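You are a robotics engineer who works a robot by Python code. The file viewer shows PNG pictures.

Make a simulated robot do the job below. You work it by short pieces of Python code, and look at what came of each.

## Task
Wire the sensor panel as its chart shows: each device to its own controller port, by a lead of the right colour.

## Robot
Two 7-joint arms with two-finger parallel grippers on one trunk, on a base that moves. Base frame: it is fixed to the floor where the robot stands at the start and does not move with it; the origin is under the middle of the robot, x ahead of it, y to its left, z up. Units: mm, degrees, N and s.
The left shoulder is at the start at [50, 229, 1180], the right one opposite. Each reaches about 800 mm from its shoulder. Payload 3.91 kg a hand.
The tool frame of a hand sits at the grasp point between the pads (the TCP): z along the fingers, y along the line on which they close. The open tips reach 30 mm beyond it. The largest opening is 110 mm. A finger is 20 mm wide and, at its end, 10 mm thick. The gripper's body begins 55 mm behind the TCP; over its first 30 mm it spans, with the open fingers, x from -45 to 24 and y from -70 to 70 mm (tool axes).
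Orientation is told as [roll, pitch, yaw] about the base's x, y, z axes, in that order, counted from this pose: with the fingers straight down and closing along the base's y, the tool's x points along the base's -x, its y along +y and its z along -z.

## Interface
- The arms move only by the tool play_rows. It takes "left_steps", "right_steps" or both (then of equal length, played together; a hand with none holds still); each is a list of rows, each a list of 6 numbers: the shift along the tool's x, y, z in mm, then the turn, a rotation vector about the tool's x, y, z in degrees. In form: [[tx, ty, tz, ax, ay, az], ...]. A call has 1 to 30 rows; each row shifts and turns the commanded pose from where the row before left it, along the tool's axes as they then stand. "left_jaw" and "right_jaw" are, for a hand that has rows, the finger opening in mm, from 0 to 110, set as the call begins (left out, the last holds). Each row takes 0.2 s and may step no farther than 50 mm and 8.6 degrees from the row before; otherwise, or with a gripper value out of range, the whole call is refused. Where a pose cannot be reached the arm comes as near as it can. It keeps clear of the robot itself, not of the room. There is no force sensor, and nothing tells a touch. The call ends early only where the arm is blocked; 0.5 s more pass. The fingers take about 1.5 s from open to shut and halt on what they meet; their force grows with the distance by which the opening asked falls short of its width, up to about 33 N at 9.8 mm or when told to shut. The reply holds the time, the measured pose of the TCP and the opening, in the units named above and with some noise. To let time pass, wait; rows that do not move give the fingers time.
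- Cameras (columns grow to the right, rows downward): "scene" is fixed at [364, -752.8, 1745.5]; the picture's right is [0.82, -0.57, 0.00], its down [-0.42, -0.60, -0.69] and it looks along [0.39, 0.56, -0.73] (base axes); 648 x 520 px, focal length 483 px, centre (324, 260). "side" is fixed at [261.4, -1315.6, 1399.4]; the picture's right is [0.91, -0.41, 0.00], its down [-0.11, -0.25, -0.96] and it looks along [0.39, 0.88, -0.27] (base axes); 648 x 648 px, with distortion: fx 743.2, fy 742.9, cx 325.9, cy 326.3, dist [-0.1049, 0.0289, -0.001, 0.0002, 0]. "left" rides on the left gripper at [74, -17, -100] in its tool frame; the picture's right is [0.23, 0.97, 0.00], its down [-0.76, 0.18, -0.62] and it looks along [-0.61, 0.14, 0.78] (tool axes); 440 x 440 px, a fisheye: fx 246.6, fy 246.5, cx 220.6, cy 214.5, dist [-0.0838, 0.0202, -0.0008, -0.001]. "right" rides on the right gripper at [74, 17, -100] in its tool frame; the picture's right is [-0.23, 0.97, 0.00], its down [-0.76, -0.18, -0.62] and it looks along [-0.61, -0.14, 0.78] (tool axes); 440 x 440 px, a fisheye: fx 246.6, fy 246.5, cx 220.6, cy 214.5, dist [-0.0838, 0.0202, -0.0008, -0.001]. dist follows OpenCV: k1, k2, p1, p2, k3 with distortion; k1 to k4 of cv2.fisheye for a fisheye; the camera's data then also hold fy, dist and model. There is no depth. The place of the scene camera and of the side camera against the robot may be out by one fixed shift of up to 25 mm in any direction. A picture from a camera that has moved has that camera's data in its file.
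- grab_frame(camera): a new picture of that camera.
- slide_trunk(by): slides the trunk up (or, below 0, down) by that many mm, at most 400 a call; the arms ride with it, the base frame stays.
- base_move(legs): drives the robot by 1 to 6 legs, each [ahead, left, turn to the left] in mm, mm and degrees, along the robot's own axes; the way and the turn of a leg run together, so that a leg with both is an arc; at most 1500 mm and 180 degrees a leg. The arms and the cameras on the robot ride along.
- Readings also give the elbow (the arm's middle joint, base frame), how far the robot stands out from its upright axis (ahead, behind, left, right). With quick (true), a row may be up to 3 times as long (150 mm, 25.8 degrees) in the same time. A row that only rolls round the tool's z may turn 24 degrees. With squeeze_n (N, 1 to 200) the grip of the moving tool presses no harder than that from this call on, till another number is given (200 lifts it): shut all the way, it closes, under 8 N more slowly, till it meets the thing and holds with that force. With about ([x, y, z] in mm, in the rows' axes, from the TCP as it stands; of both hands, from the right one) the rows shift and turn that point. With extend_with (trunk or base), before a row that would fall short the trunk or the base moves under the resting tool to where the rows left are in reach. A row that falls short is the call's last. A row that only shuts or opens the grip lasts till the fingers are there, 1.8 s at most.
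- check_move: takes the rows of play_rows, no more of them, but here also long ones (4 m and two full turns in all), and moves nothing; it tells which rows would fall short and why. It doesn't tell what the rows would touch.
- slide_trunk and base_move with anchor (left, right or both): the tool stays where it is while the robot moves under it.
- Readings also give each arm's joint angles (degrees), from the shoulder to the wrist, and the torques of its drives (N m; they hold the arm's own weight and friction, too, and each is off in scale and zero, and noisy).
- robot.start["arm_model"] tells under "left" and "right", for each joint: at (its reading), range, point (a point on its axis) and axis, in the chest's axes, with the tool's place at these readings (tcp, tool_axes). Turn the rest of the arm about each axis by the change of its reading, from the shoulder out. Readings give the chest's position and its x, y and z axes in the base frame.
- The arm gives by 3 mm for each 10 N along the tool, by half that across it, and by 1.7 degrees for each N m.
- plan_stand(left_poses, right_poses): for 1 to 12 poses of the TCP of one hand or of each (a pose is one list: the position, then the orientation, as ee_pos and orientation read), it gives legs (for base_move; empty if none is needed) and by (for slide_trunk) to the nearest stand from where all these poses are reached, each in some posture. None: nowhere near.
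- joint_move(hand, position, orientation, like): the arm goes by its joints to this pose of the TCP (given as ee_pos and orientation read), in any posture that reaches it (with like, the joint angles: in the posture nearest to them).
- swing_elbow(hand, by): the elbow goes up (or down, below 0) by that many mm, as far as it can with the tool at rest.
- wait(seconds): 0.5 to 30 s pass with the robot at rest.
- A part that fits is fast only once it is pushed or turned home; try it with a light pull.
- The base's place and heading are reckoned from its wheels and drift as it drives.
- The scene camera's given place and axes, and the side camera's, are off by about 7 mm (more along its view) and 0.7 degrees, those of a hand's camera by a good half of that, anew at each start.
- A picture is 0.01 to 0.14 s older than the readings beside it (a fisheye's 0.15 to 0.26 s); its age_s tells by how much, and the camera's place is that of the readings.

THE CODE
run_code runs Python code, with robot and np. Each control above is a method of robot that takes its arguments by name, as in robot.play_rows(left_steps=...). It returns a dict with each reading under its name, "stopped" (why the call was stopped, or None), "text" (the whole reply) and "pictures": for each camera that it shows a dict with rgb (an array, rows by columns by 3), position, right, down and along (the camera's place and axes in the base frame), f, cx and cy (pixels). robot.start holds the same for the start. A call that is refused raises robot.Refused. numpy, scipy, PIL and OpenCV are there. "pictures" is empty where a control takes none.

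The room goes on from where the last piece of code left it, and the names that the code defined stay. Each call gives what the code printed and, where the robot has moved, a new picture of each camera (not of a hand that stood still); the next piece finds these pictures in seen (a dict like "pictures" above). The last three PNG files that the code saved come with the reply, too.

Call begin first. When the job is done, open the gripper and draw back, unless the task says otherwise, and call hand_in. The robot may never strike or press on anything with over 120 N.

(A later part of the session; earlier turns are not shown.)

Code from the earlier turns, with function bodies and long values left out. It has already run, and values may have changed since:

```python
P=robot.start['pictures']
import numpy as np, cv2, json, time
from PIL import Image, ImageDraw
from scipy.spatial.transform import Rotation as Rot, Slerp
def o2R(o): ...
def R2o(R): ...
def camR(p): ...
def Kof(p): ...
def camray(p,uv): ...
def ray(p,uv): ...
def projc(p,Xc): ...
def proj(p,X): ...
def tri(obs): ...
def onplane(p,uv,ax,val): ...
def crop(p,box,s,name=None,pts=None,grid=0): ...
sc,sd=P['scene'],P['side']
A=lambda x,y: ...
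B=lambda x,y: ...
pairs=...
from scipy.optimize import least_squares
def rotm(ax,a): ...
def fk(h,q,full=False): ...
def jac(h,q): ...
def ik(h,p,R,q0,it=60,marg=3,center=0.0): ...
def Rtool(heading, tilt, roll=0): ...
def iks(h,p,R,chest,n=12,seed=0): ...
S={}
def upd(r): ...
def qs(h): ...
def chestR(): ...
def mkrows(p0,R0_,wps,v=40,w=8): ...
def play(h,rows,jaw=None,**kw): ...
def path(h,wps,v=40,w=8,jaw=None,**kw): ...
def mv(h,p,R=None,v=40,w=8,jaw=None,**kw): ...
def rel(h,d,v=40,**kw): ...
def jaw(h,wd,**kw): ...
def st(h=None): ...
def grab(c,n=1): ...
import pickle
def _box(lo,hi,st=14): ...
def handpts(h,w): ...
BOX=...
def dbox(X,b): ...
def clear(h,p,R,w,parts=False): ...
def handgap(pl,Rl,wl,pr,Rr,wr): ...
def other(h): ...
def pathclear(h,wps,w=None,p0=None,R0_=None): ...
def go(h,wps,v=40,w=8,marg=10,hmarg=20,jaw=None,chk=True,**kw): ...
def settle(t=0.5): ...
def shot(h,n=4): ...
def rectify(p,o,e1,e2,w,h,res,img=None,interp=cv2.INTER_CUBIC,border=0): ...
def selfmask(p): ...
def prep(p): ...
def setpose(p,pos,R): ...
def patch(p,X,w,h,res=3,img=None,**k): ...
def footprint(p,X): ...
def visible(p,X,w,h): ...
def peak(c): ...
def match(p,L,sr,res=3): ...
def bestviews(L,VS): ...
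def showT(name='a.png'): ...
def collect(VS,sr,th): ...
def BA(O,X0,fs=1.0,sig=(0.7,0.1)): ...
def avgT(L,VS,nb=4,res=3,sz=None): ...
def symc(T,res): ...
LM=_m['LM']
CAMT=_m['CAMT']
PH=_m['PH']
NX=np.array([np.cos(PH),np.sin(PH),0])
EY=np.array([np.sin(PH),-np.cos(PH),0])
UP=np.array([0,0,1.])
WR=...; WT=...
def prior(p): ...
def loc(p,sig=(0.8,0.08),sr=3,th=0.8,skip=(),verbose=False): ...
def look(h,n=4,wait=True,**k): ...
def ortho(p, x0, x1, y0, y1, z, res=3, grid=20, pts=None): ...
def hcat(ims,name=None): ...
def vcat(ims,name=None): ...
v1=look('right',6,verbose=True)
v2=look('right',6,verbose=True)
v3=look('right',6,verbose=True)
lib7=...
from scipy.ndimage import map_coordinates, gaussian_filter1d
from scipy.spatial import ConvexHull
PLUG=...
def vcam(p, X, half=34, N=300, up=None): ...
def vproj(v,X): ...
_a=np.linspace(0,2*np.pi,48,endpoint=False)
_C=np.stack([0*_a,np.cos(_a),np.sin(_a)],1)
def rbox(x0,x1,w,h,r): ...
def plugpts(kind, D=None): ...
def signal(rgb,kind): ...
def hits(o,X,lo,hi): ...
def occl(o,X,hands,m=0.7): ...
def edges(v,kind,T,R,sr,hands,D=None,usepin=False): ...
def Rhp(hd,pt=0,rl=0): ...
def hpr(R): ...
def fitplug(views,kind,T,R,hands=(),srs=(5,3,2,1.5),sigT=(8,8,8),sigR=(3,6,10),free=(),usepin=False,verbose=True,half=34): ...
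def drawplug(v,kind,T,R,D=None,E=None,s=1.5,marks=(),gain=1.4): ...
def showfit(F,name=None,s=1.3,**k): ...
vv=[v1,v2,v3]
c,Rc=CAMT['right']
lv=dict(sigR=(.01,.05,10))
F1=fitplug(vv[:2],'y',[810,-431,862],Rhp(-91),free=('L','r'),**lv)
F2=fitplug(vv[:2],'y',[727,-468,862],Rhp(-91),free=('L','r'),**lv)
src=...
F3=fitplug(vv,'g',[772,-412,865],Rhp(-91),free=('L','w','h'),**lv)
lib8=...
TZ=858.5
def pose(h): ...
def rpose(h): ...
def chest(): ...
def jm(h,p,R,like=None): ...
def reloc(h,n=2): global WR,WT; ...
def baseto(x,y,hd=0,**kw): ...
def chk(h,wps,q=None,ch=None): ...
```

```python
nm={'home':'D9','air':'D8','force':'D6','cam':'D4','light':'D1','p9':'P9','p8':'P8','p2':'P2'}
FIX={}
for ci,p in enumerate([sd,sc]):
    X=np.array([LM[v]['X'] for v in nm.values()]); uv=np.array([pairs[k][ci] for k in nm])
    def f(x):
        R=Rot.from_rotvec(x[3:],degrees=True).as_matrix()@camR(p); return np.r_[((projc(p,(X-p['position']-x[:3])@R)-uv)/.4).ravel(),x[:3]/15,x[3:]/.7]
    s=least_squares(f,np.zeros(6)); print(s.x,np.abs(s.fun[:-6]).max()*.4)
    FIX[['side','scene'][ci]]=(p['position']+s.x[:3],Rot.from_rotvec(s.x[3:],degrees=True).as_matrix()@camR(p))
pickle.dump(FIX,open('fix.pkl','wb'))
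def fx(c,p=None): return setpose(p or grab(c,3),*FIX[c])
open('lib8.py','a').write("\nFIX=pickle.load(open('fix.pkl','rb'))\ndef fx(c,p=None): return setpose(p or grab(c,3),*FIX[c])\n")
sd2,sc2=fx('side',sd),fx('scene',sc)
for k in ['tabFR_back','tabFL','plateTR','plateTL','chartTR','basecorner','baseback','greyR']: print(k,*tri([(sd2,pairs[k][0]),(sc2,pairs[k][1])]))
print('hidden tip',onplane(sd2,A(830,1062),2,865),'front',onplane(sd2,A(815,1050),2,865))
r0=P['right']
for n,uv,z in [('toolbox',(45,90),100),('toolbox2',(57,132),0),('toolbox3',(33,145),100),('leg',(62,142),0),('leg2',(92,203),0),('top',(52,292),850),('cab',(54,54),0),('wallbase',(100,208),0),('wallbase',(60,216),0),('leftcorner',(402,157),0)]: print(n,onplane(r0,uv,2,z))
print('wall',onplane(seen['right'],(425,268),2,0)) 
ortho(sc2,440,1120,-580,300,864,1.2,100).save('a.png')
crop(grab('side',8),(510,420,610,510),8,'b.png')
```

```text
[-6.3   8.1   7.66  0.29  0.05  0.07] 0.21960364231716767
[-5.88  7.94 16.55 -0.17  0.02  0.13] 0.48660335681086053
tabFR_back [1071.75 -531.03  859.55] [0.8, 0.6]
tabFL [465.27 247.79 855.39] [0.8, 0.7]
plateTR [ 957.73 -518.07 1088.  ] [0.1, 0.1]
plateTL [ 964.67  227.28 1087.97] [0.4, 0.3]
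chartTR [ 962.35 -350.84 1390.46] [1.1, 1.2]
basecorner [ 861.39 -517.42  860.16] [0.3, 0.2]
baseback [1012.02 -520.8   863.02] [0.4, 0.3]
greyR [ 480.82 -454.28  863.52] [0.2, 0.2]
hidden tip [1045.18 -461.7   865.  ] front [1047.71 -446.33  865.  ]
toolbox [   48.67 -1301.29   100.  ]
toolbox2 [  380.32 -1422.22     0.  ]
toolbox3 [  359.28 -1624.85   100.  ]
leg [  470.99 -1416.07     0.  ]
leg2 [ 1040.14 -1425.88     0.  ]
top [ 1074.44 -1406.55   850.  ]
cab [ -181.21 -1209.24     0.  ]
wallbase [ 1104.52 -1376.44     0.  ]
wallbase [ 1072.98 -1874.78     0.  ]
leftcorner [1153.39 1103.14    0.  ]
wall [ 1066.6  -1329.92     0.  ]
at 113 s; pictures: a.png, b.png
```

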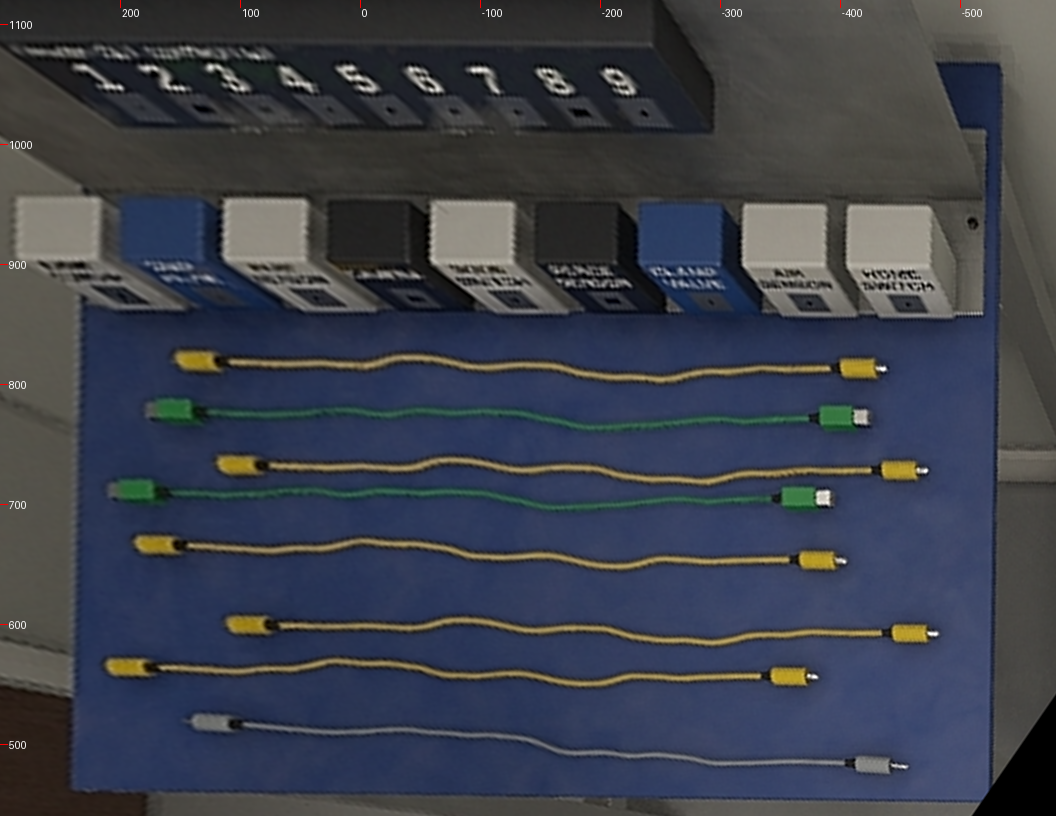

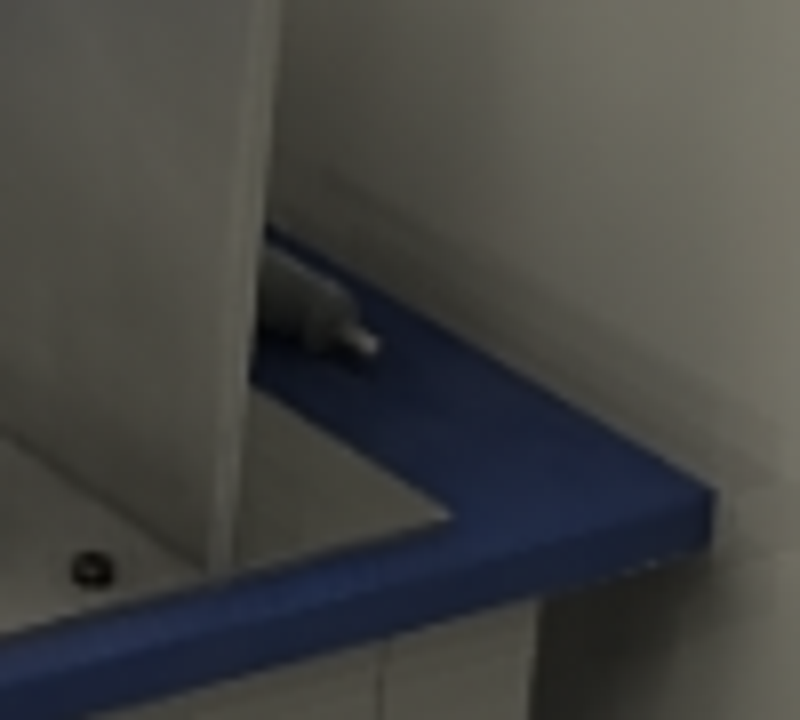

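```python
go('right',([780,-440,1020],Rtool(0,60)))
baseto(290,-147); settle(); reloc('right'); reloc('left')
go('right',([805,-304,908],Rtool(0,50))); a=look('right',verbose=True); p0=a['P']
for d in [(0,0,0),(0,.5,0),(0,.5,0),(0,-.5,0),(0,-.5,0),(0,0,.5),(0,0,.5),(0,0,-.5),(0,0,-.5),(2,0,0),(2,0,0),(5,0,0),(5,0,0),(-14,0,0)]:
    R=pose('right')[1]; play('right',[list(R.T@np.array(d,float))+[0,0,0]]); b=look('right'); print(d,b['P']-a['P'],Rot.from_matrix(b['R']@a['R'].T).as_rotvec(degrees=True),b['n'],'rd',pose('right')[0]-b['P'],round(S['chest position'][2],1)); a=b
print(a['P']-p0)
go('right',([780,-400,980],Rtool(0,50)))
for h,s in (('left',1),('right',-1)):
    y=135 if s>0 else -415
    chk(h,[([800,y,960],Rtool(45*s,25)),([815,y,891],Rtool(90*s,0)),([630,y,891],Rtool(90*s,0)),([775,y,887],Rtool(90*s,50)),([660,y,887],Rtool(90*s,50))])
```

```text
reloc right n 16 err 0.05 dx [ 0.22  2.24 -0.86 -0.09 -0.    0.03] WT [ 0.19 -0.11  0.  ] yaw 0.01
reloc left n 10 err 0.03 dx [ 0.27 -1.85  0.07 -0.04  0.03  0.1 ] WT [ 0.76 -3.23  0.  ] yaw 0.11
right n 9 err 0.07 dx [-0.13  1.27  0.53 -0.02 -0.01 -0.06] tcp [ 803.44 -302.3   906.65]
(0, 0, 0) [ 0.81 -0.48  0.02] [-0.02  0.01 -0.01] 9 rd [1.99 0.11 0.42] 1176.0
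(0, 0.5, 0) [-0.87  0.57 -0.02] [-0.01 -0.03 -0.  ] 9 rd [ 1.75 -1.36 -0.25] 1176.0
(0, 0.5, 0) [0.02 0.05 0.02] [ 0.   -0.    0.01] 9 rd [ 1.73 -1.31 -0.28] 1176.0
(0, -0.5, 0) [ 0.02 -0.05  0.  ] [-0.   -0.   -0.01] 9 rd [ 1.71 -1.26 -0.28] 1176.0
(0, -0.5, 0) [-0.01 -0.02 -0.  ] [-0.  0. -0.] 9 rd [ 1.72 -1.34 -0.28] 1176.0
(0, 0, 0.5) [ 0.    0.02 -0.  ] [0. 0. 0.] 9 rd [ 1.71 -1.26 -0.28] 1176.0
(0, 0, 0.5) [ 0.02 -0.    1.09] [0.02 0.06 0.01] 9 rd [ 1.8  -0.86  0.13] 1176.0
(0, 0, -0.5) [ 0.   -0.05 -0.05] [-0.    0.   -0.01] 9 rd [ 1.79 -0.9   0.18] 1176.0
(0, 0, -0.5) [-0.63 -0.71 -1.1 ] [ 0.01 -0.08  0.02] 9 rd [ 2.13 -1.   -0.92] 1176.0
(2, 0, 0) [ 2.29 -0.42  0.13] [-0.01  0.06 -0.01] 9 rd [ 2.04 -1.77  0.55] 1176.0
(2, 0, 0) [ 1.99  0.12 -0.11] [-0.01  0.06 -0.01] 9 rd [ 0.85 -1.59 -0.14] 1176.0
(5, 0, 0) [5.08 0.14 0.9 ] [ 0.04 -0.07 -0.01] 7 rd [ 1.27 -0.82 -0.04] 1176.0
(5, 0, 0) [ 4.92  0.42 -0.96] [-0.02 -0.06  0.02] 5 rd [ 2.35 -0.23 -1.58] 1176.0
(-14, 0, 0) [-13.57  -0.08   0.3 ] [0.   0.03 0.02] 9 rd [ 1.42 -0.88 -0.18] 1176.0
[ 0.08 -0.49  0.23]
   [800 135 960] err 0.0 [ 80.  51. -86. 104.  59. -92. -81.] elb [ 550.  308. 1145.] (np.float64(-1.9), 'f-dev')
   [815 135 891] err 0.0 [ 70.  46. -77.  82.  77. -86. -55.] elb [ 559.  290. 1105.] (np.float64(-30.0), 'f-dev')
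   [630 135 891] err 0.0 [ 58.  71. -75. 127.  73. -84. -35.] elb [ 444.  368. 1120.] (np.float64(2.5), 'f-table')
   [775 135 887] err 0.0 [  80.   29. -107.   85.   58. -111.  -31.] elb [ 615.  216. 1125.] (np.float64(1.6), 'f-table')
   [660 135 887] err 0.0 [  88.   35. -121.  112.   68. -111.   -8.] elb [ 604.  245. 1158.] (np.float64(1.6), 'f-table')
   [ 800 -415  960] err 0.0 [ 83.  48. -90. 104.  60. -91. -79.] elb [ 559. -595. 1153.] (np.float64(-1.9), 'f-dev')
   [ 815 -415  891] err 0.0 [ 71.  44. -79.  82.  77. -86. -53.] elb [ 564. -579. 1107.] (np.float64(-30.0), 'f-dev')
   [ 630 -415  891] err 0.0 [ 60.  68. -77. 127.  72. -84. -32.] elb [ 456. -658. 1117.] (np.float64(2.5), 'f-table')
   [ 775 -415  887] err 0.0 [  81.   26. -109.   84.   60. -111.  -29.] elb [ 621. -499. 1128.] (np.float64(1.6), 'f-table')
   [ 660 -415  887] err 0.0 [  89.   31. -122.  111.   71. -110.   -6.] elb [ 613. -524. 1162.] (np.float64(1.6), 'f-table')
at 132 s; pictures: scene, right, left, side
```

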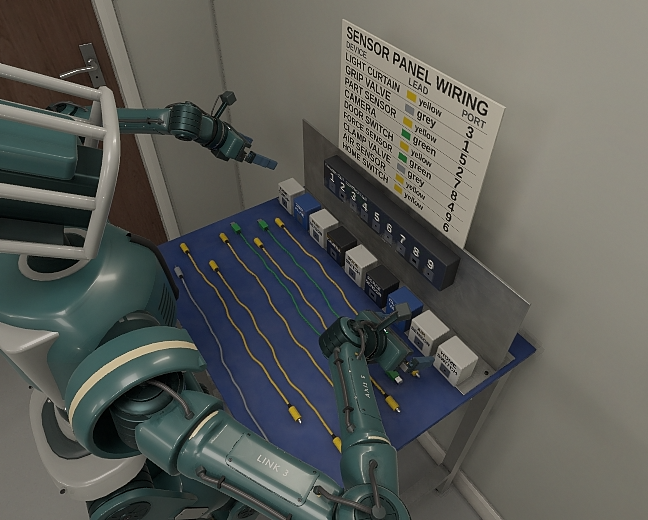

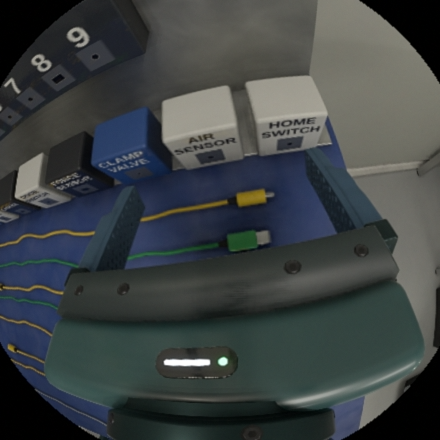

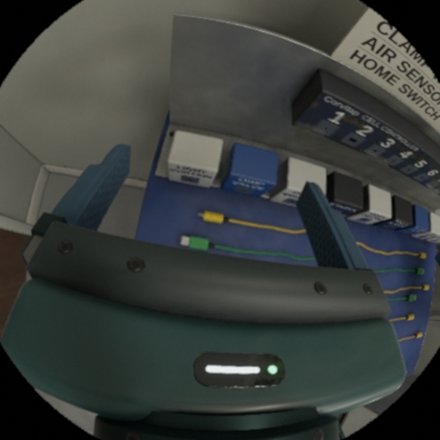

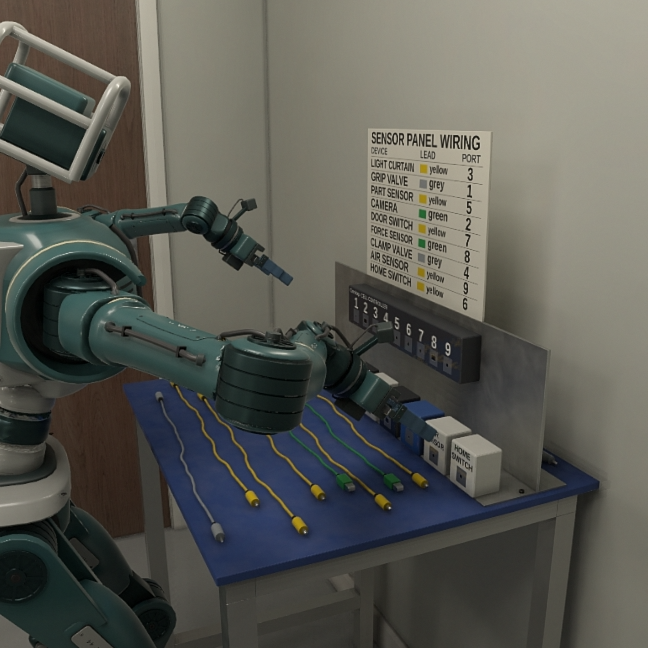

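```python
PLUG['y'].update(L=27.7,r=6.8); PLUG['g'].update(L=27.7,w=7.8,h=6.8); json.dump(PLUG,open('plug.json','w'))
lib9 = r'''
AXZ={'y':7.,'s':6.,'g':7.}
def hand_of(q): return (q['P'],q['R'],q['w'])
def grasp_pose(kind,T,hd,tilt,gap=0.8,a=None):
    t=np.radians(tilt); low=30*np.cos(t)+10*abs(np.sin(t)); 
    if a is None: a=14 if tilt<5 else 30*np.sin(t)+10*np.cos(t)+4.6
    u=np.array([np.cos(np.radians(hd)),np.sin(np.radians(hd)),0]); P_=np.array(T,float)-u*a; P_[2]=TZ+low+gap
    return P_,Rtool(hd,tilt)
def servo(h,q,wps,v=20,w=8,**kw):
    if isinstance(wps,tuple): wps=[wps]
    return play(h,mkrows(q['P'],q['R'],wps,v,w),**kw)
def seek(q,kind,T,hd,rng=14,hr=20):
    # coarse search of a plug lying on the table
    z=TZ+AXZ[kind]; res=2; best=(-1e9,); L=PLUG[kind]['L']; r=PLUG[kind].get('r',PLUG[kind].get('w')); sg=signal(q['rgb'],kind)
    for a in np.arange(hd-hr,hd+hr+1,4):
        u=np.array([np.cos(np.radians(a)),np.sin(np.radians(a)),0]); n=np.array([-u[1],u[0],0]); w_=L+2*rng+6; h_=2*r+2*rng+6
        o=np.array([T[0],T[1],z])-u*(L+rng+3)-n*(r+rng+3); I=rectify(q,o,u,n,w_,h_,res,sg)
        K=np.zeros((int((2*r+6)*res),int((L+6)*res)),np.float32); K[3*res:-3*res,3*res:-3*res]=1; K-=K.mean()
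        c=cv2.matchTemplate(I,K,cv2.TM_CCORR); j,i=np.unravel_index(c.argmax(),c.shape)
        if c[j,i]>best[0]: best=(c[j,i],o+u*(i/res+3+L)+n*(j/res+3+r),a)
    return best[1],best[2]
def see_plug(h,kind,T,hd,coarse=True,verbose=True,**k):
    q=look(h,3)
    if coarse: T,hd=seek(q,kind,T,hd,**k)
    T=np.array([T[0],T[1],TZ+AXZ[kind]])
    F=fitplug([q],kind,T,Rhp(hd),[hand_of(q)],srs=(4,2.5,1.5),sigT=(6,6,0.15),sigR=(.5,.5,8),verbose=verbose)
    return q,F
def hover(h,kind,T,hd,tilt,up=30,jw=32,via=()):
    P_,R=grasp_pose(kind,T,hd,tilt)
    if abs(S[h+'_width']-jw)>2: jaw(h,jw)
    go(h,list(via)+[(P_+[0,0,up],R)],marg=3)
    q,F=see_plug(h,kind,T,hd); hd=hpr(F['R'])[0]; P_,R=grasp_pose(kind,F['T'],hd,tilt)
    servo(h,q,(P_+[0,0,18],R)); return see_plug(h,kind,F['T'],hd,coarse=False)
def drawhand(p,hand,box,s,name=None):
    im=crop(p,box,s); d=ImageDraw.Draw(im); P_,R,w=hand
    for sg in(1,-1):
        c=np.array([[x,sg*y,z] for x in(-10,10) for y in(w/2,w/2+10) for z in(0,30)]); uv=(proj(p,c@R.T+P_)+.5-box[:2])*s
        for i in range(8):
            for j in(1,2,4):
                if not i&j: d.line([*uv[i],*uv[i|j]],fill=(255,0,0))
    if name: im.save(name)
    return im
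'''
open('lib9.py','w').write(lib9); exec(lib9)
qL,FL=hover('left','y',[820,152,865],89,0,jw=30,via=[([790,150,1000],Rtool(45,25)),([815,140,960],Rtool(89,0))])
qR,FR=hover('right','y',[811,-429,865],-91,0,jw=30,via=[([780,-410,990],Rtool(-45,25)),([808,-415,960],Rtool(-91,0))])
st()
hcat([showfit(FL),showfit(FR),drawhand(qL,hand_of(qL),(150,110,290,240),3),drawhand(qR,hand_of(qR),(150,110,290,240),3)],'a.png'); print(qL['n'],qR['n'],qL['P'],qR['P'])
```

```text
Traceback (most recent call last):
  File "code21", line 47, in <module>
    qL,FL=hover('left','y',[820,152,865],89,0,jw=30,via=[([790,150,1000],Rtool(45,25)),([815,140,960],Rtool(89,0))])
          ~~~~~^^^^^^^^^^^^^^^^^^^^^^^^^^^^^^^^^^^^^^^^^^^^^^^^^^^^^^^^^^^^^^^^^^^^^^^^^^^^^^^^^^^^^^^^^^^^^^^^^^^^^
Exception: too near: (np.float64(2.9), 'f-dev') hands 1000000000.0
at 135 s; pictures: scene, left, side
```

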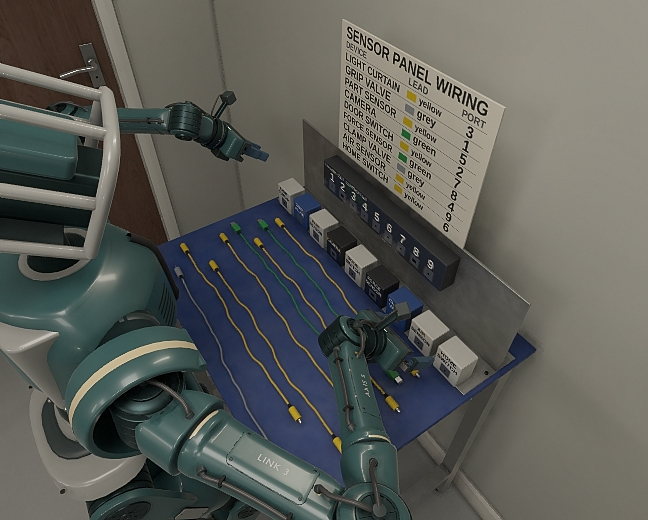

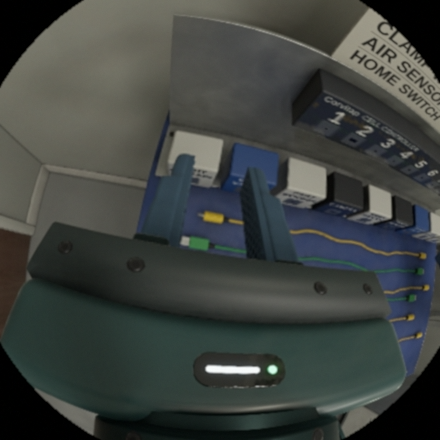

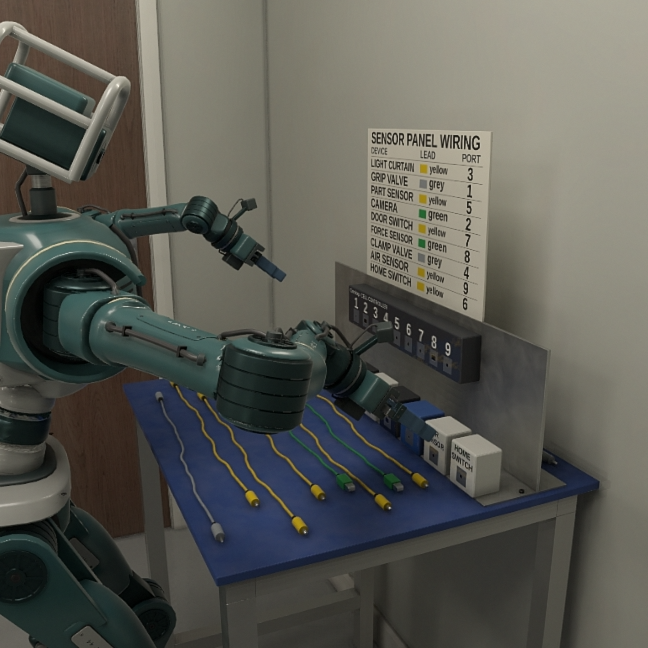

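```python
add = r'''
PF=np.array([NX,-EY,UP])
BOX.update({'table':([461,-516,790],[1081,256,TZ]),'dev':([860.3,-485,850],[916,222,937]),'ctrl':([920,-347,990],[962,84,1071]),'plate':([960,-505,850],[970,243,1090]),'chart':([960,-338,1090],[970,77,1393]),'wall':([1092,-3000,0],[1300,3000,3000])})
def dbox(X,b):
    X=X@PF.T; lo,hi=np.array(b[0],float),np.array(b[1],float); d=np.maximum(lo-X,X-hi)
    return np.linalg.norm(np.maximum(d,0),axis=1)+np.minimum(d.max(1),0)
'''
open('lib8.py','a').write(add); exec(add)
qL,FL=hover('left','y',[820,152,865],89,0,jw=30,via=[([790,150,1000],Rtool(45,25)),([815,140,960],Rtool(89,0))])
qR,FR=hover('right','y',[811,-429,865],-91,0,jw=30,via=[([780,-410,990],Rtool(-45,25)),([808,-415,960],Rtool(-91,0))])
st()
hcat([showfit(FL),showfit(FR),drawhand(qL,hand_of(qL),(150,110,290,240),3),drawhand(qR,hand_of(qR),(150,110,290,240),3)],'a.png'); print(qL['n'],qR['n'],qL['P'],qR['P'])
```

```text
y T [820.56 141.08 865.48] hpr [89.04  0.11  0.02] sd [0.09 0.28 0.15 0.5  0.5  0.28] n [67] e [0.1] {}
y T [822.23 144.14 865.49] hpr [89.28  0.02  0.01] sd [0.32 0.16 0.15 0.5  0.47 0.75] n [79] e [0.12] {}
y T [ 811.37 -429.54  865.49] hpr [-90.87   0.04  -0.01] sd [0.07 0.17 0.15 0.5  0.49 0.21] n [71] e [0.05] {}
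y T [ 811.47 -429.66  865.5 ] hpr [-90.06  -0.01  -0.01] sd [0.07 0.15 0.15 0.5  0.48 0.2 ] n [76] e [0.08] {}
left [821.0, 129.5, 908.1] [0.1, 0.2, -91.1] w 30.3 q [71, 45, -76, 81, 77, -89, -56] elb [566.0, 284.8, 1107.0]
right [810.9, -415.4, 907.7] [-0.1, 0.3, 89.2] w 29.8 q [76, 46, -84, 84, 81, -86, -51] elb [564.9, -582.4, 1124.8]
chest [289.5, -146.2, 1177.2] base [291.6, -147.2, -0.0] t 146.4
0 2 [822.79 127.   906.41] [ 811.71 -415.98  907.47]
at 146 s; pictures: scene, right, left, side, a.png
```

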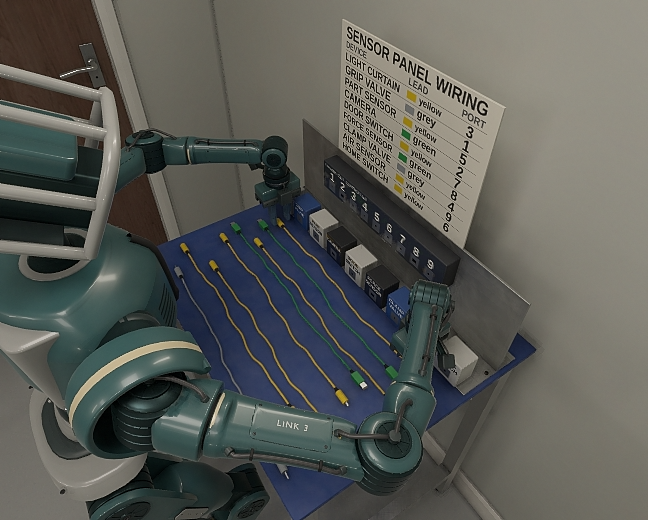

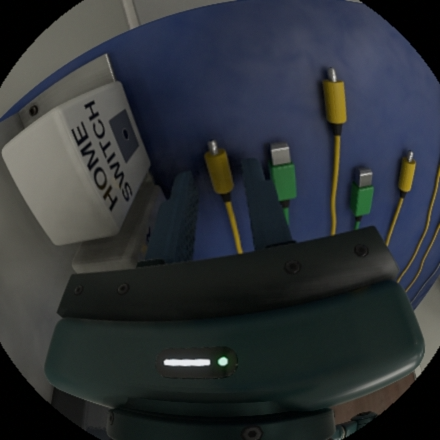

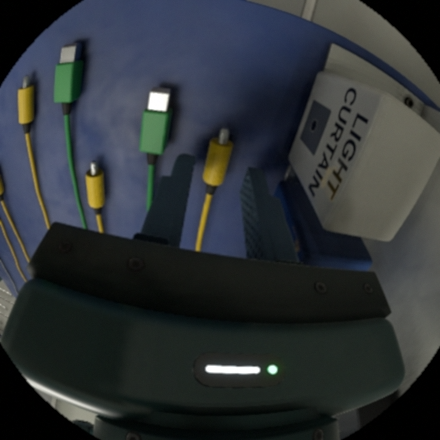

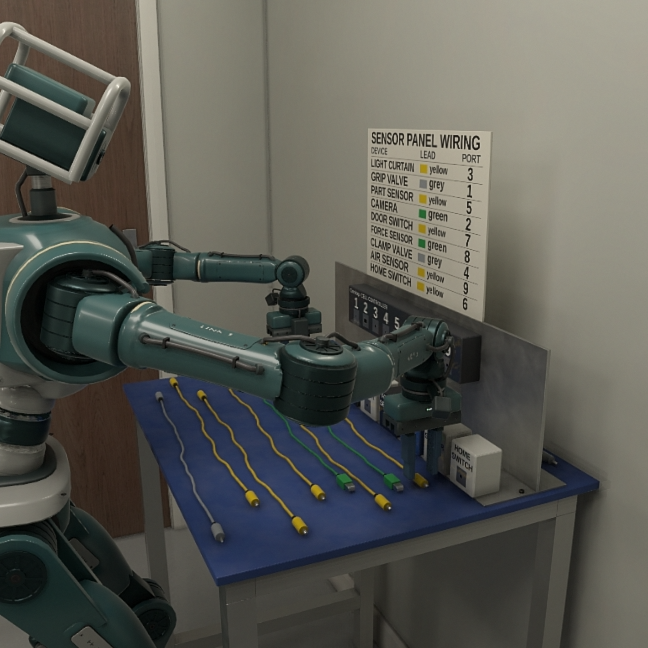

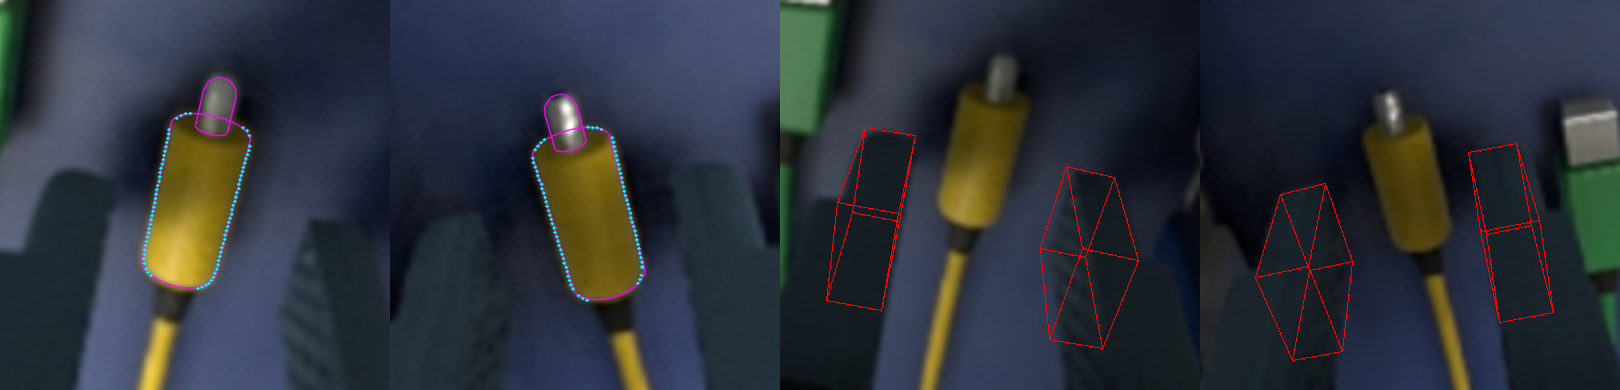

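```python
add = r'''
def rows2(cur,wps,v=30,w=8):
    # wps: list of {'left':(p,R),'right':(p,R)}; a missing hand holds still
    cur={h:(np.array(c[0],float),c[1]) for h,c in cur.items()}; rows={'left':[],'right':[]}; tr=[]
    for wp in wps:
        tg={h:(np.array(wp[h][0],float),wp[h][1] if wp[h][1] is not None else cur[h][1]) if h in wp else cur[h] for h in cur}
        rv={h:Rot.from_matrix(cur[h][1].T@tg[h][1]).as_rotvec() for h in cur}; vv=wp.get('v',v)
        n=int(max([1]+[np.ceil(np.linalg.norm(tg[h][0]-cur[h][0])/vv) for h in cur]+[np.ceil(np.degrees(np.linalg.norm(rv[h]))/w) for h in cur]))
        for i in range(n):
            s={}
            for h in cur:
                R=cur[h][1]@Rot.from_rotvec(rv[h]*i/n).as_matrix(); dp=(tg[h][0]-cur[h][0])/n
                rows[h].append([float(a) for a in np.r_[R.T@dp,np.degrees(rv[h]/n)]]); s[h]=(cur[h][0]+dp*(i+1),R@Rot.from_rotvec(rv[h]/n).as_matrix())
            tr.append(s)
        cur=tg
    return rows,tr
def go2(wps,v=30,w=8,marg=8,hmarg=15,cur=None,dry=False,maxd=None):
    if isinstance(wps,dict): wps=[wps]
    cur=cur or {h:pose(h) for h in('left','right')}; rows,tr=rows2(cur,wps,v,w); W={h:S[h+'_width'] for h in cur}
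    c=min(clear(h,*s[h],W[h]) for s in tr for h in s if any(h in wp for wp in wps)); hg=min([999]+[handgap(*s['left'],W['left'],*s['right'],W['right']) for s in tr if np.linalg.norm(s['left'][0]-s['right'][0])<450])
    if dry: print('clear',c,'hands',hg); return
    if c[0]<marg or hg<hmarg: raise Exception(f'too near: {c} hands {hg}')
    for i in range(0,len(tr),30):
        r=upd(robot.play_rows(left_steps=rows['left'][i:i+30],right_steps=rows['right'][i:i+30]))
        k=min(i+30,len(tr))-1; e=[np.linalg.norm(pose(h)[0]-tr[k][h][0]) for h in cur]
        if r.get('stopped') or max(e)>7: raise Exception(f'move fell short by {e}: '+r['text'][-700:])
    return r
def jaw2(l,r_,**k): return upd(robot.play_rows(left_steps=[[0]*6],right_steps=[[0]*6],left_jaw=l,right_jaw=r_,**k))
def descend(h,q,F,tilt,gap=0.8,a=None):
    P_,R=grasp_pose(F['kind'],F['T'],hpr(F['R'])[0],tilt,gap,a); servo(h,q,(P_,R),v=10); return P_,R
'''
open('lib9.py','a').write(add); exec(add)
descend('left',qL,FL,0,1.5); descend('right',qR,FR,0,1.5); jaw2(0,0); settle(); st()
RL,RR=Rtool(89,0),Rtool(-91,0)
go2([{'left':([820,124,935],RL),'right':([810,-410,935],RR)},{'left':([634,130,935],RL),'right':([624,-410,935],RR)}],marg=3); st()
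```

```text
left [820.5, 132.1, 890.1] [-0.3, -0.2, -90.6] w 12.1 q [70, 45, -76, 80, 76, -87, -56] elb [561.5, 285.2, 1101.2]
right [810.8, -415.2, 889.9] [0.1, -0.1, 89.5] w 12.5 q [74, 45, -84, 83, 80, -84, -52] elb [564.5, -579.3, 1115.9]
chest [289.5, -146.2, 1177.2] base [291.6, -147.2, -0.0] t 149.1
left [633.2, 132.6, 934.8] [0.2, 0.2, -91.0] w 12.1 q [66, 72, -74, 129, 80, -89, -35] elb [451.0, 373.7, 1131.6]
right [620.9, -408.4, 935.6] [0.0, 0.0, 88.9] w 12.5 q [74, 70, -83, 131, 80, -87, -28] elb [456.7, -663.4, 1143.5]
chest [291.2, -146.2, 1175.6] base [291.6, -147.2, -0.0] t 151.4
at 151 s; pictures: scene, right, left, side
```

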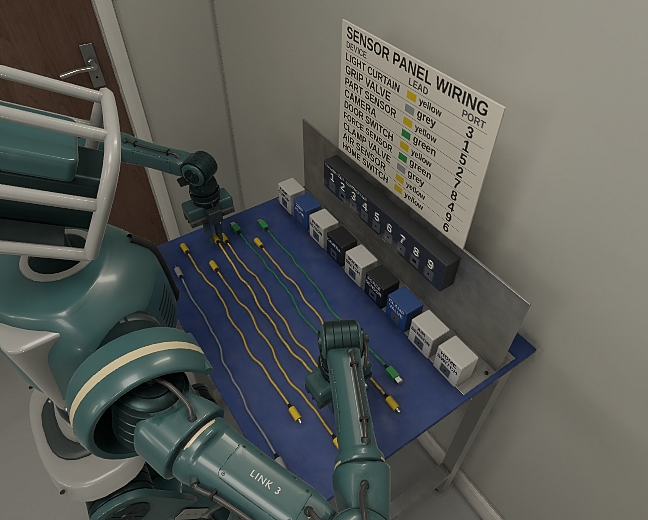

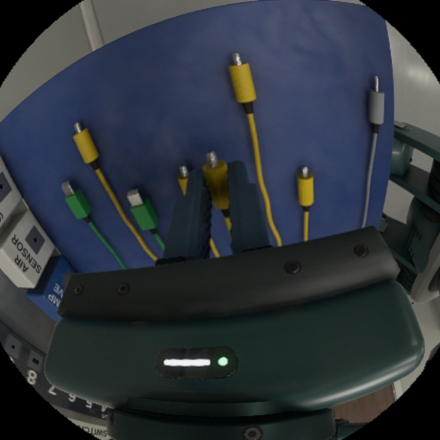

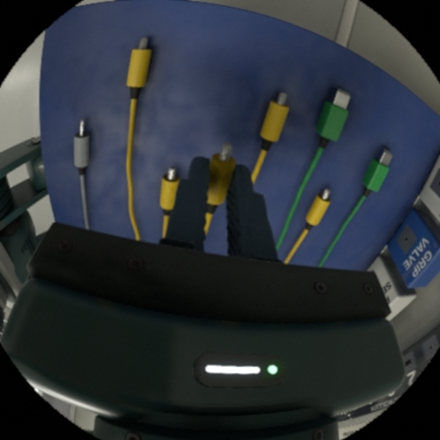

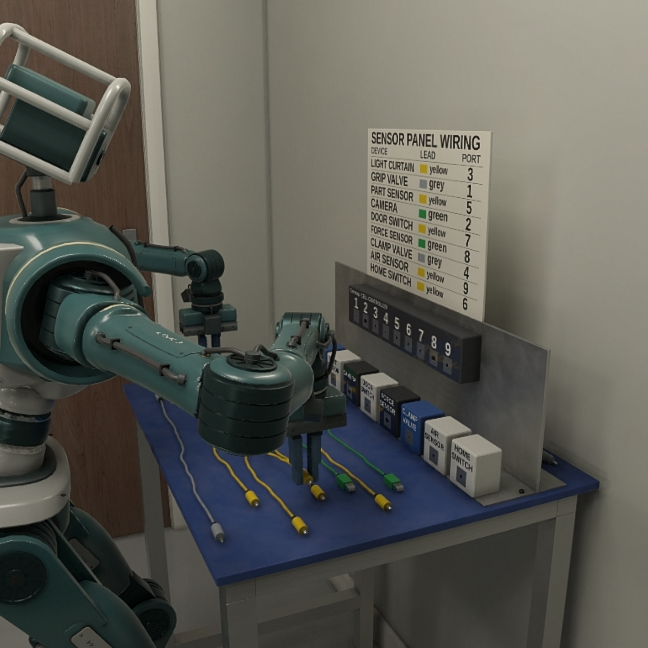

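```python
go2({'left':([634,130,891],RL),'right':([622,-410,891],RR)},v=15,marg=0); jaw2(30,30)
go2({'left':([634,130,950],RL),'right':([622,-410,950],RR)},marg=0)
go2({'left':([760,125,950],Rtool(89,48)),'right':([760,-375,950],Rtool(-91,48))},marg=3); st()
qL,FL=hover('left','g',[779,165,865],89,50,jw=34)
qR,FR=hover('right','g',[771,-413,865],-91,50,jw=34)
st()
hcat([showfit(FL),showfit(FR)],'a.png'); print(qL['n'],qR['n'],qL['P'],qR['P'])
for h,F in(('left',FL),('right',FR)):
    P_,R=grasp_pose('g',F['T'],hpr(F['R'])[0],50); print(sorted((round(v,1),k) for k,v in clear(h,P_,R,34,True).items())[:3])
```

```text
left [758.7, 128.8, 949.7] [-0.4, 48.2, -91.2] w 30.3 q [89, 33, -107, 96, 66, -115, -29] elb [613.4, 234.7, 1166.6]
right [758.5, -374.1, 950.3] [-0.1, 48.3, 88.5] w 29.5 q [94, 22, -114, 91, 76, -112, -22] elb [631.7, -475.7, 1190.2]
chest [289.6, -146.4, 1176.1] base [291.5, -147.2, -0.0] t 156.2
g T [780.52 161.06 865.5 ] hpr [90.85  0.01  0.15] sd [0.09 0.21 0.15 0.48 0.49 0.31] n [70] e [0.19] {}
g T [778.6  162.59 865.49] hpr [91.1  -0.06  0.2 ] sd [0.1  0.2  0.15 0.49 0.49 0.31] n [76] e [0.21] {}
g T [ 770.16 -415.86  865.5 ] hpr [-90.42   0.02  -0.02] sd [0.09 0.24 0.15 0.5  0.5  0.31] n [68] e [0.08] {}
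g T [ 770.4  -415.09  865.5 ] hpr [-89.77   0.02   0.01] sd [0.08 0.25 0.15 0.5  0.5  0.29] n [74] e [0.14] {}
left [780.2, 130.5, 904.1] [0.0, 49.9, -89.1] w 34.7 q [89, 26, -116, 85, 67, -107, -28] elb [626.1, 203.1, 1162.0]
right [769.9, -380.6, 905.1] [0.2, 50.1, 89.7] w 33.6 q [92, 19, -121, 84, 75, -106, -23] elb [636.8, -459.3, 1177.4]
chest [290.8, -146.4, 1179.1] base [291.6, -147.2, -0.0] t 161.8
2 3 [779.86 129.82 902.39] [ 770.57 -381.66  904.23]
[(np.float64(0.8), 'f-table'), (np.float64(9.1), 'b-dev'), (np.float64(28.6), 'b-table')]
[(np.float64(0.8), 'f-table'), (np.float64(15.1), 'b-dev'), (np.float64(28.6), 'b-table')]
at 162 s; pictures: scene, right, left, side, a.png
```

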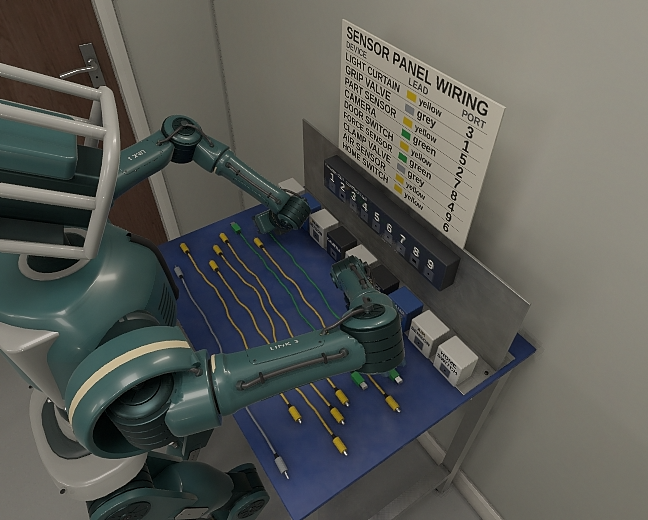

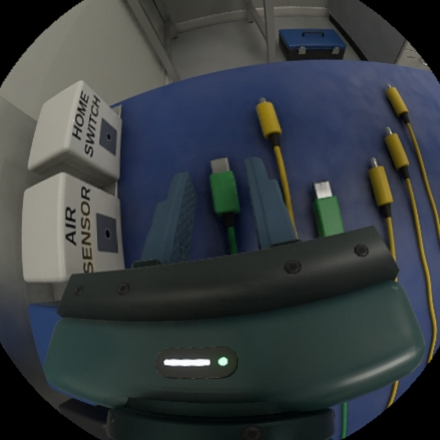

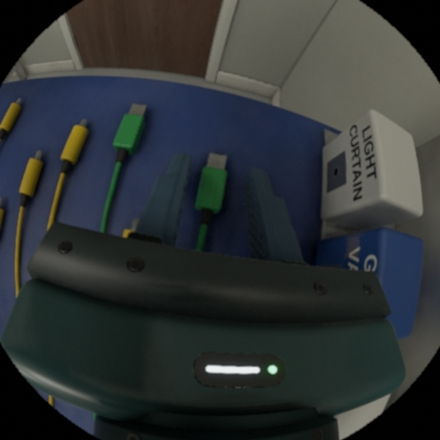

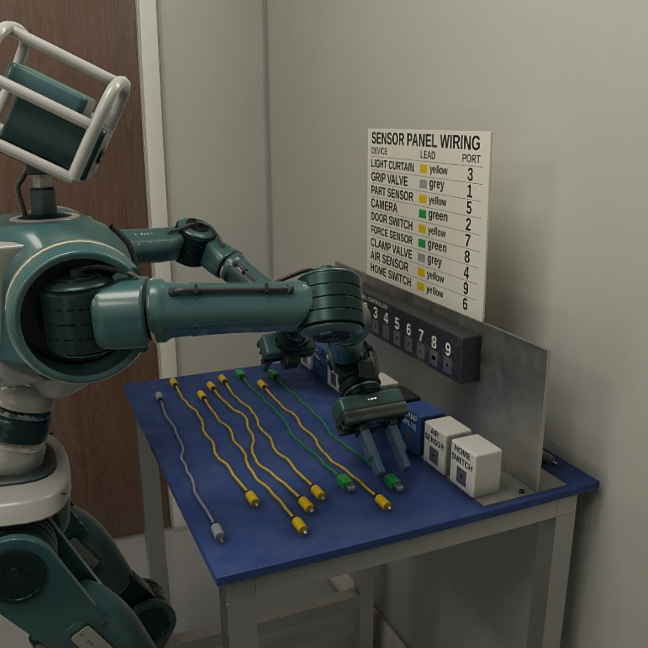

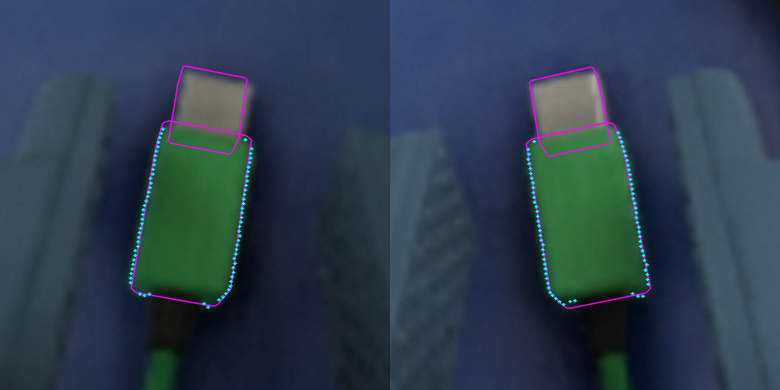

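```python
descend('left',qL,FL,50); descend('right',qR,FR,50); settle(); gl,gr=look('left',wait=False),look('right',wait=False); print(gl['P'],gl['n'],gr['P'],gr['n'])
jaw2(0,0); settle(); st()
pl,Rl=pose('left'); pr,Rr=pose('right')
W1=[{'left':(pl+[-5,-4,40],Rl),'right':(pr+[-5,4,40],Rr),'v':15},{'left':([780,60,1020],Rtool(45,50)),'right':([780,-380,1020],Rtool(-45,50))},{'left':([790,-60,1040],Rtool(0,50)),'right':([790,-340,1040],Rtool(0,50))}]
go2(W1,marg=-1); st()
```

```text
[778.71 127.46 886.88] 2 [ 770.14 -381.9   886.9 ] 3
left [778.1, 129.6, 888.4] [0.1, 50.2, -88.8] w 15.0 q [87, 25, -117, 83, 66, -106, -27] elb [627.8, 199.3, 1153.5]
right [769.6, -380.7, 887.0] [0.0, 50.1, 90.6] w 14.8 q [90, 18, -122, 84, 73, -104, -23] elb [640.6, -454.1, 1164.3]
chest [290.9, -146.4, 1179.1] base [291.6, -147.2, -0.0] t 165.1
left [790.8, -58.8, 1038.2] [-0.2, 50.0, 179.7] w 15.1 q [112, 29, -116, 121, 46, -72, -75] elb [606.8, 213.8, 1270.3]
right [788.8, -338.4, 1041.5] [-0.1, 50.0, 179.7] w 14.8 q [117, 49, -124, 127, 42, -63, -85] elb [533.2, -598.0, 1265.1]
chest [289.7, -146.8, 1177.4] base [291.6, -147.2, -0.0] t 168.6
at 169 s; pictures: scene, right, left, side
```

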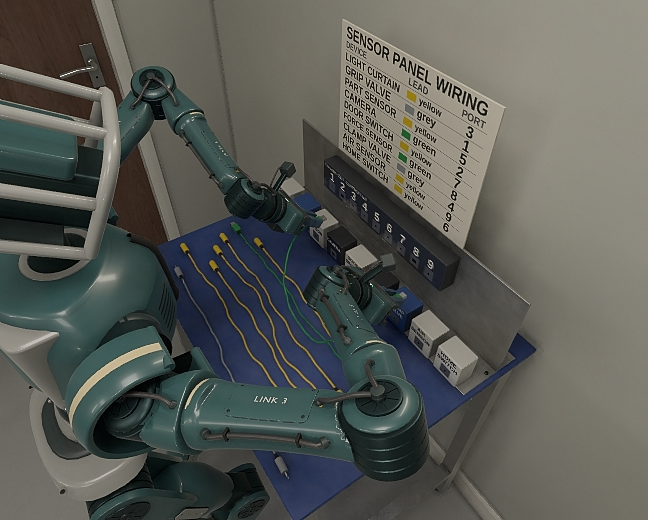

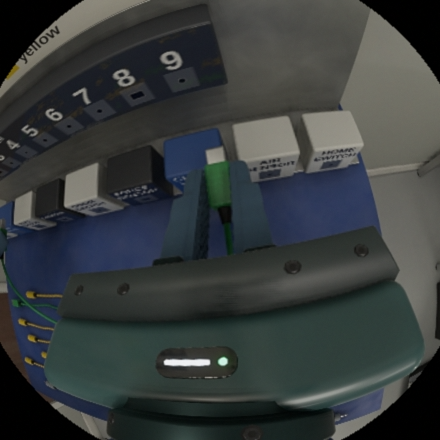

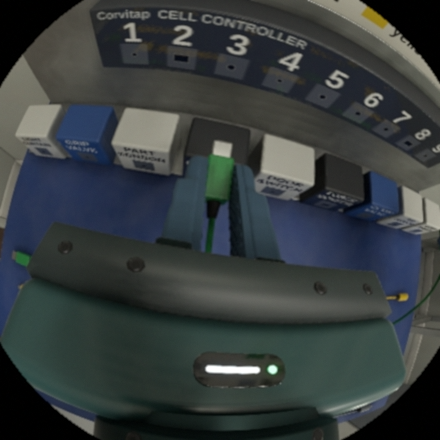

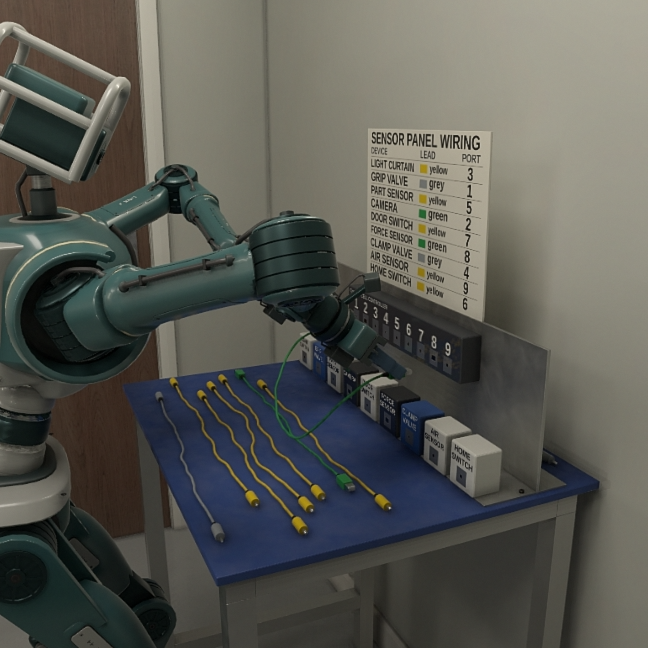

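```python
add = r'''
HD0=np.degrees(PH)
INH={}   # plug pose in each tool frame
def nominal(h,kind,tilt=50,gap=0.8):
    P_,R=grasp_pose(kind,[0,0,TZ+AXZ[kind]],0,tilt,gap); INH[h]=dict(kind=kind,T=R.T@(np.array([0,0,TZ+AXZ[kind]])-P_),R=R.T)
def held(h,P_,R): I=INH[h]; return P_+R@I['T'],R@I['R']
def tcp_for(h,sock,d,dy=0,dz=0):
    # tool pose that puts the pin tip d in front of the socket, square to the face
    I=INH[h]; Rp=Rhp(HD0); Rl=I['R']
    if I['kind']!='g':
        x=Rl[:,0]; y=np.array([0,1.,0])*np.sign(Rl[1,1]); z=np.cross(x,y); z/=np.linalg.norm(z); Rl=np.array([x,np.cross(z,x),z]).T
    R=Rp@Rl.T; T=LM[sock]['X']-NX*(d+PLUG[I['kind']]['pl'])-EY*dy+UP*dz
    return T-R@I['T'],R
def obs_pose(h,sock,d=15,side=105,back=55,up=42,hd=50,tilt=58):
    s=1 if h=='left' else -1
    return LM[sock]['X']-NX*(d+back)-EY*s*side+UP*up,Rtool(-s*hd,tilt)
def offs(sock,tip): e=tip-LM[sock]['X']; return np.array([-e@NX,-e@EY,e[2]])
def measure(h,sock=None,store=True,two=True,n=5,**k):
    settle(); a=look(h,n,wait=False); vs=[a]
    if two: vs.append(look(other(h),n,wait=False))
    T,R=held(h,a['P'],a['R']); kind=INH[h]['kind']
    k.setdefault('sigT',(3,3,3)); k.setdefault('sigR',(1.5,5,2))
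    F=fitplug(vs,kind,T,R,[hand_of(v) for v in vs],**k)
    Tl=a['R'].T@(F['T']-a['P']); Rl=a['R'].T@F['R']
    print(' loc',[(v['n'],round(v['err'],2)) for v in vs],'inhand T',Tl,'change',Tl-INH[h]['T'],'rot',Rot.from_matrix(INH[h]['R'].T@Rl).as_rotvec(degrees=True),('tip off (d,left,up) %s'%offs(sock,F['tip'])) if sock else '')
    if store: INH[h].update(T=Tl,R=Rl)
    return a,F
'''
open('lib9.py','a').write(add); exec(add)
nominal('left','g'); nominal('right','g')
W={'left':tcp_for('left','D6',25),'right':obs_pose('right','D6',25)}
go2([{'left':(W['left'][0]+[0,30,80],W['left'][1]),'right':(W['right'][0]+[0,-30,70],W['right'][1])},W],dry=True)
go2([{'left':(W['left'][0]+[0,30,80],W['left'][1]),'right':(W['right'][0]+[0,-30,70],W['right'][1])},W]); st()
a,F=measure('left','D6',store=False); showfit(F,'a.png',2)
```

```text
clear (np.float64(22.1), 'f-table') hands 17.720034717037144
Traceback (most recent call last):
  File "code26", line 34, in <module>
    go2([{'left':(W['left'][0]+[0,30,80],W['left'][1]),'right':(W['right'][0]+[0,-30,70],W['right'][1])},W]); st()
    ~~~^^^^^^^^^^^^^^^^^^^^^^^^^^^^^^^^^^^^^^^^^^^^^^^^^^^^^^^^^^^^^^^^^^^^^^^^^^^^^^^^^^^^^^^^^^^^^^^^^^^^^
Exception: move fell short by [np.float64(86.0708690832045), np.float64(75.64602320158212)]: int angles: [125.2, 63.1, -147.9, 118.4, 85.6, -2.8, -173.2]
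right_joint torques: [10.45, -4.23, 5.14, -1.15, -0.14, 1.21, 0.07]
right_elbow: [468.7, -647.5, 1249.3]
right hand out of reach, approached as far as the arm can: row 7 (row 7: joint 3, 7 at its end (1 is at the shoulder); short by 3.0 mm and 3.0 degrees)
left joints allow a turn about the tool's z of: [120.0, -310.0]
right joints allow a turn about the tool's z of: [350.0, -10.0]
trunk travel left (down, up): [-395.0, 108.0]
robot x, y, heading: [291.6, -147.2, -0.0]
stands out: [524.0, 295.0, 296.0, 574.0]
chest position: [289.7, -146.6, 1174.7]
chest axes: [[1.0, -0.0036, -0.0002], [0.0036, 1.0, 0.0002], [0.0002, -0.0002, 1.0]]
at 171 s; pictures: scene, right, left, side
```

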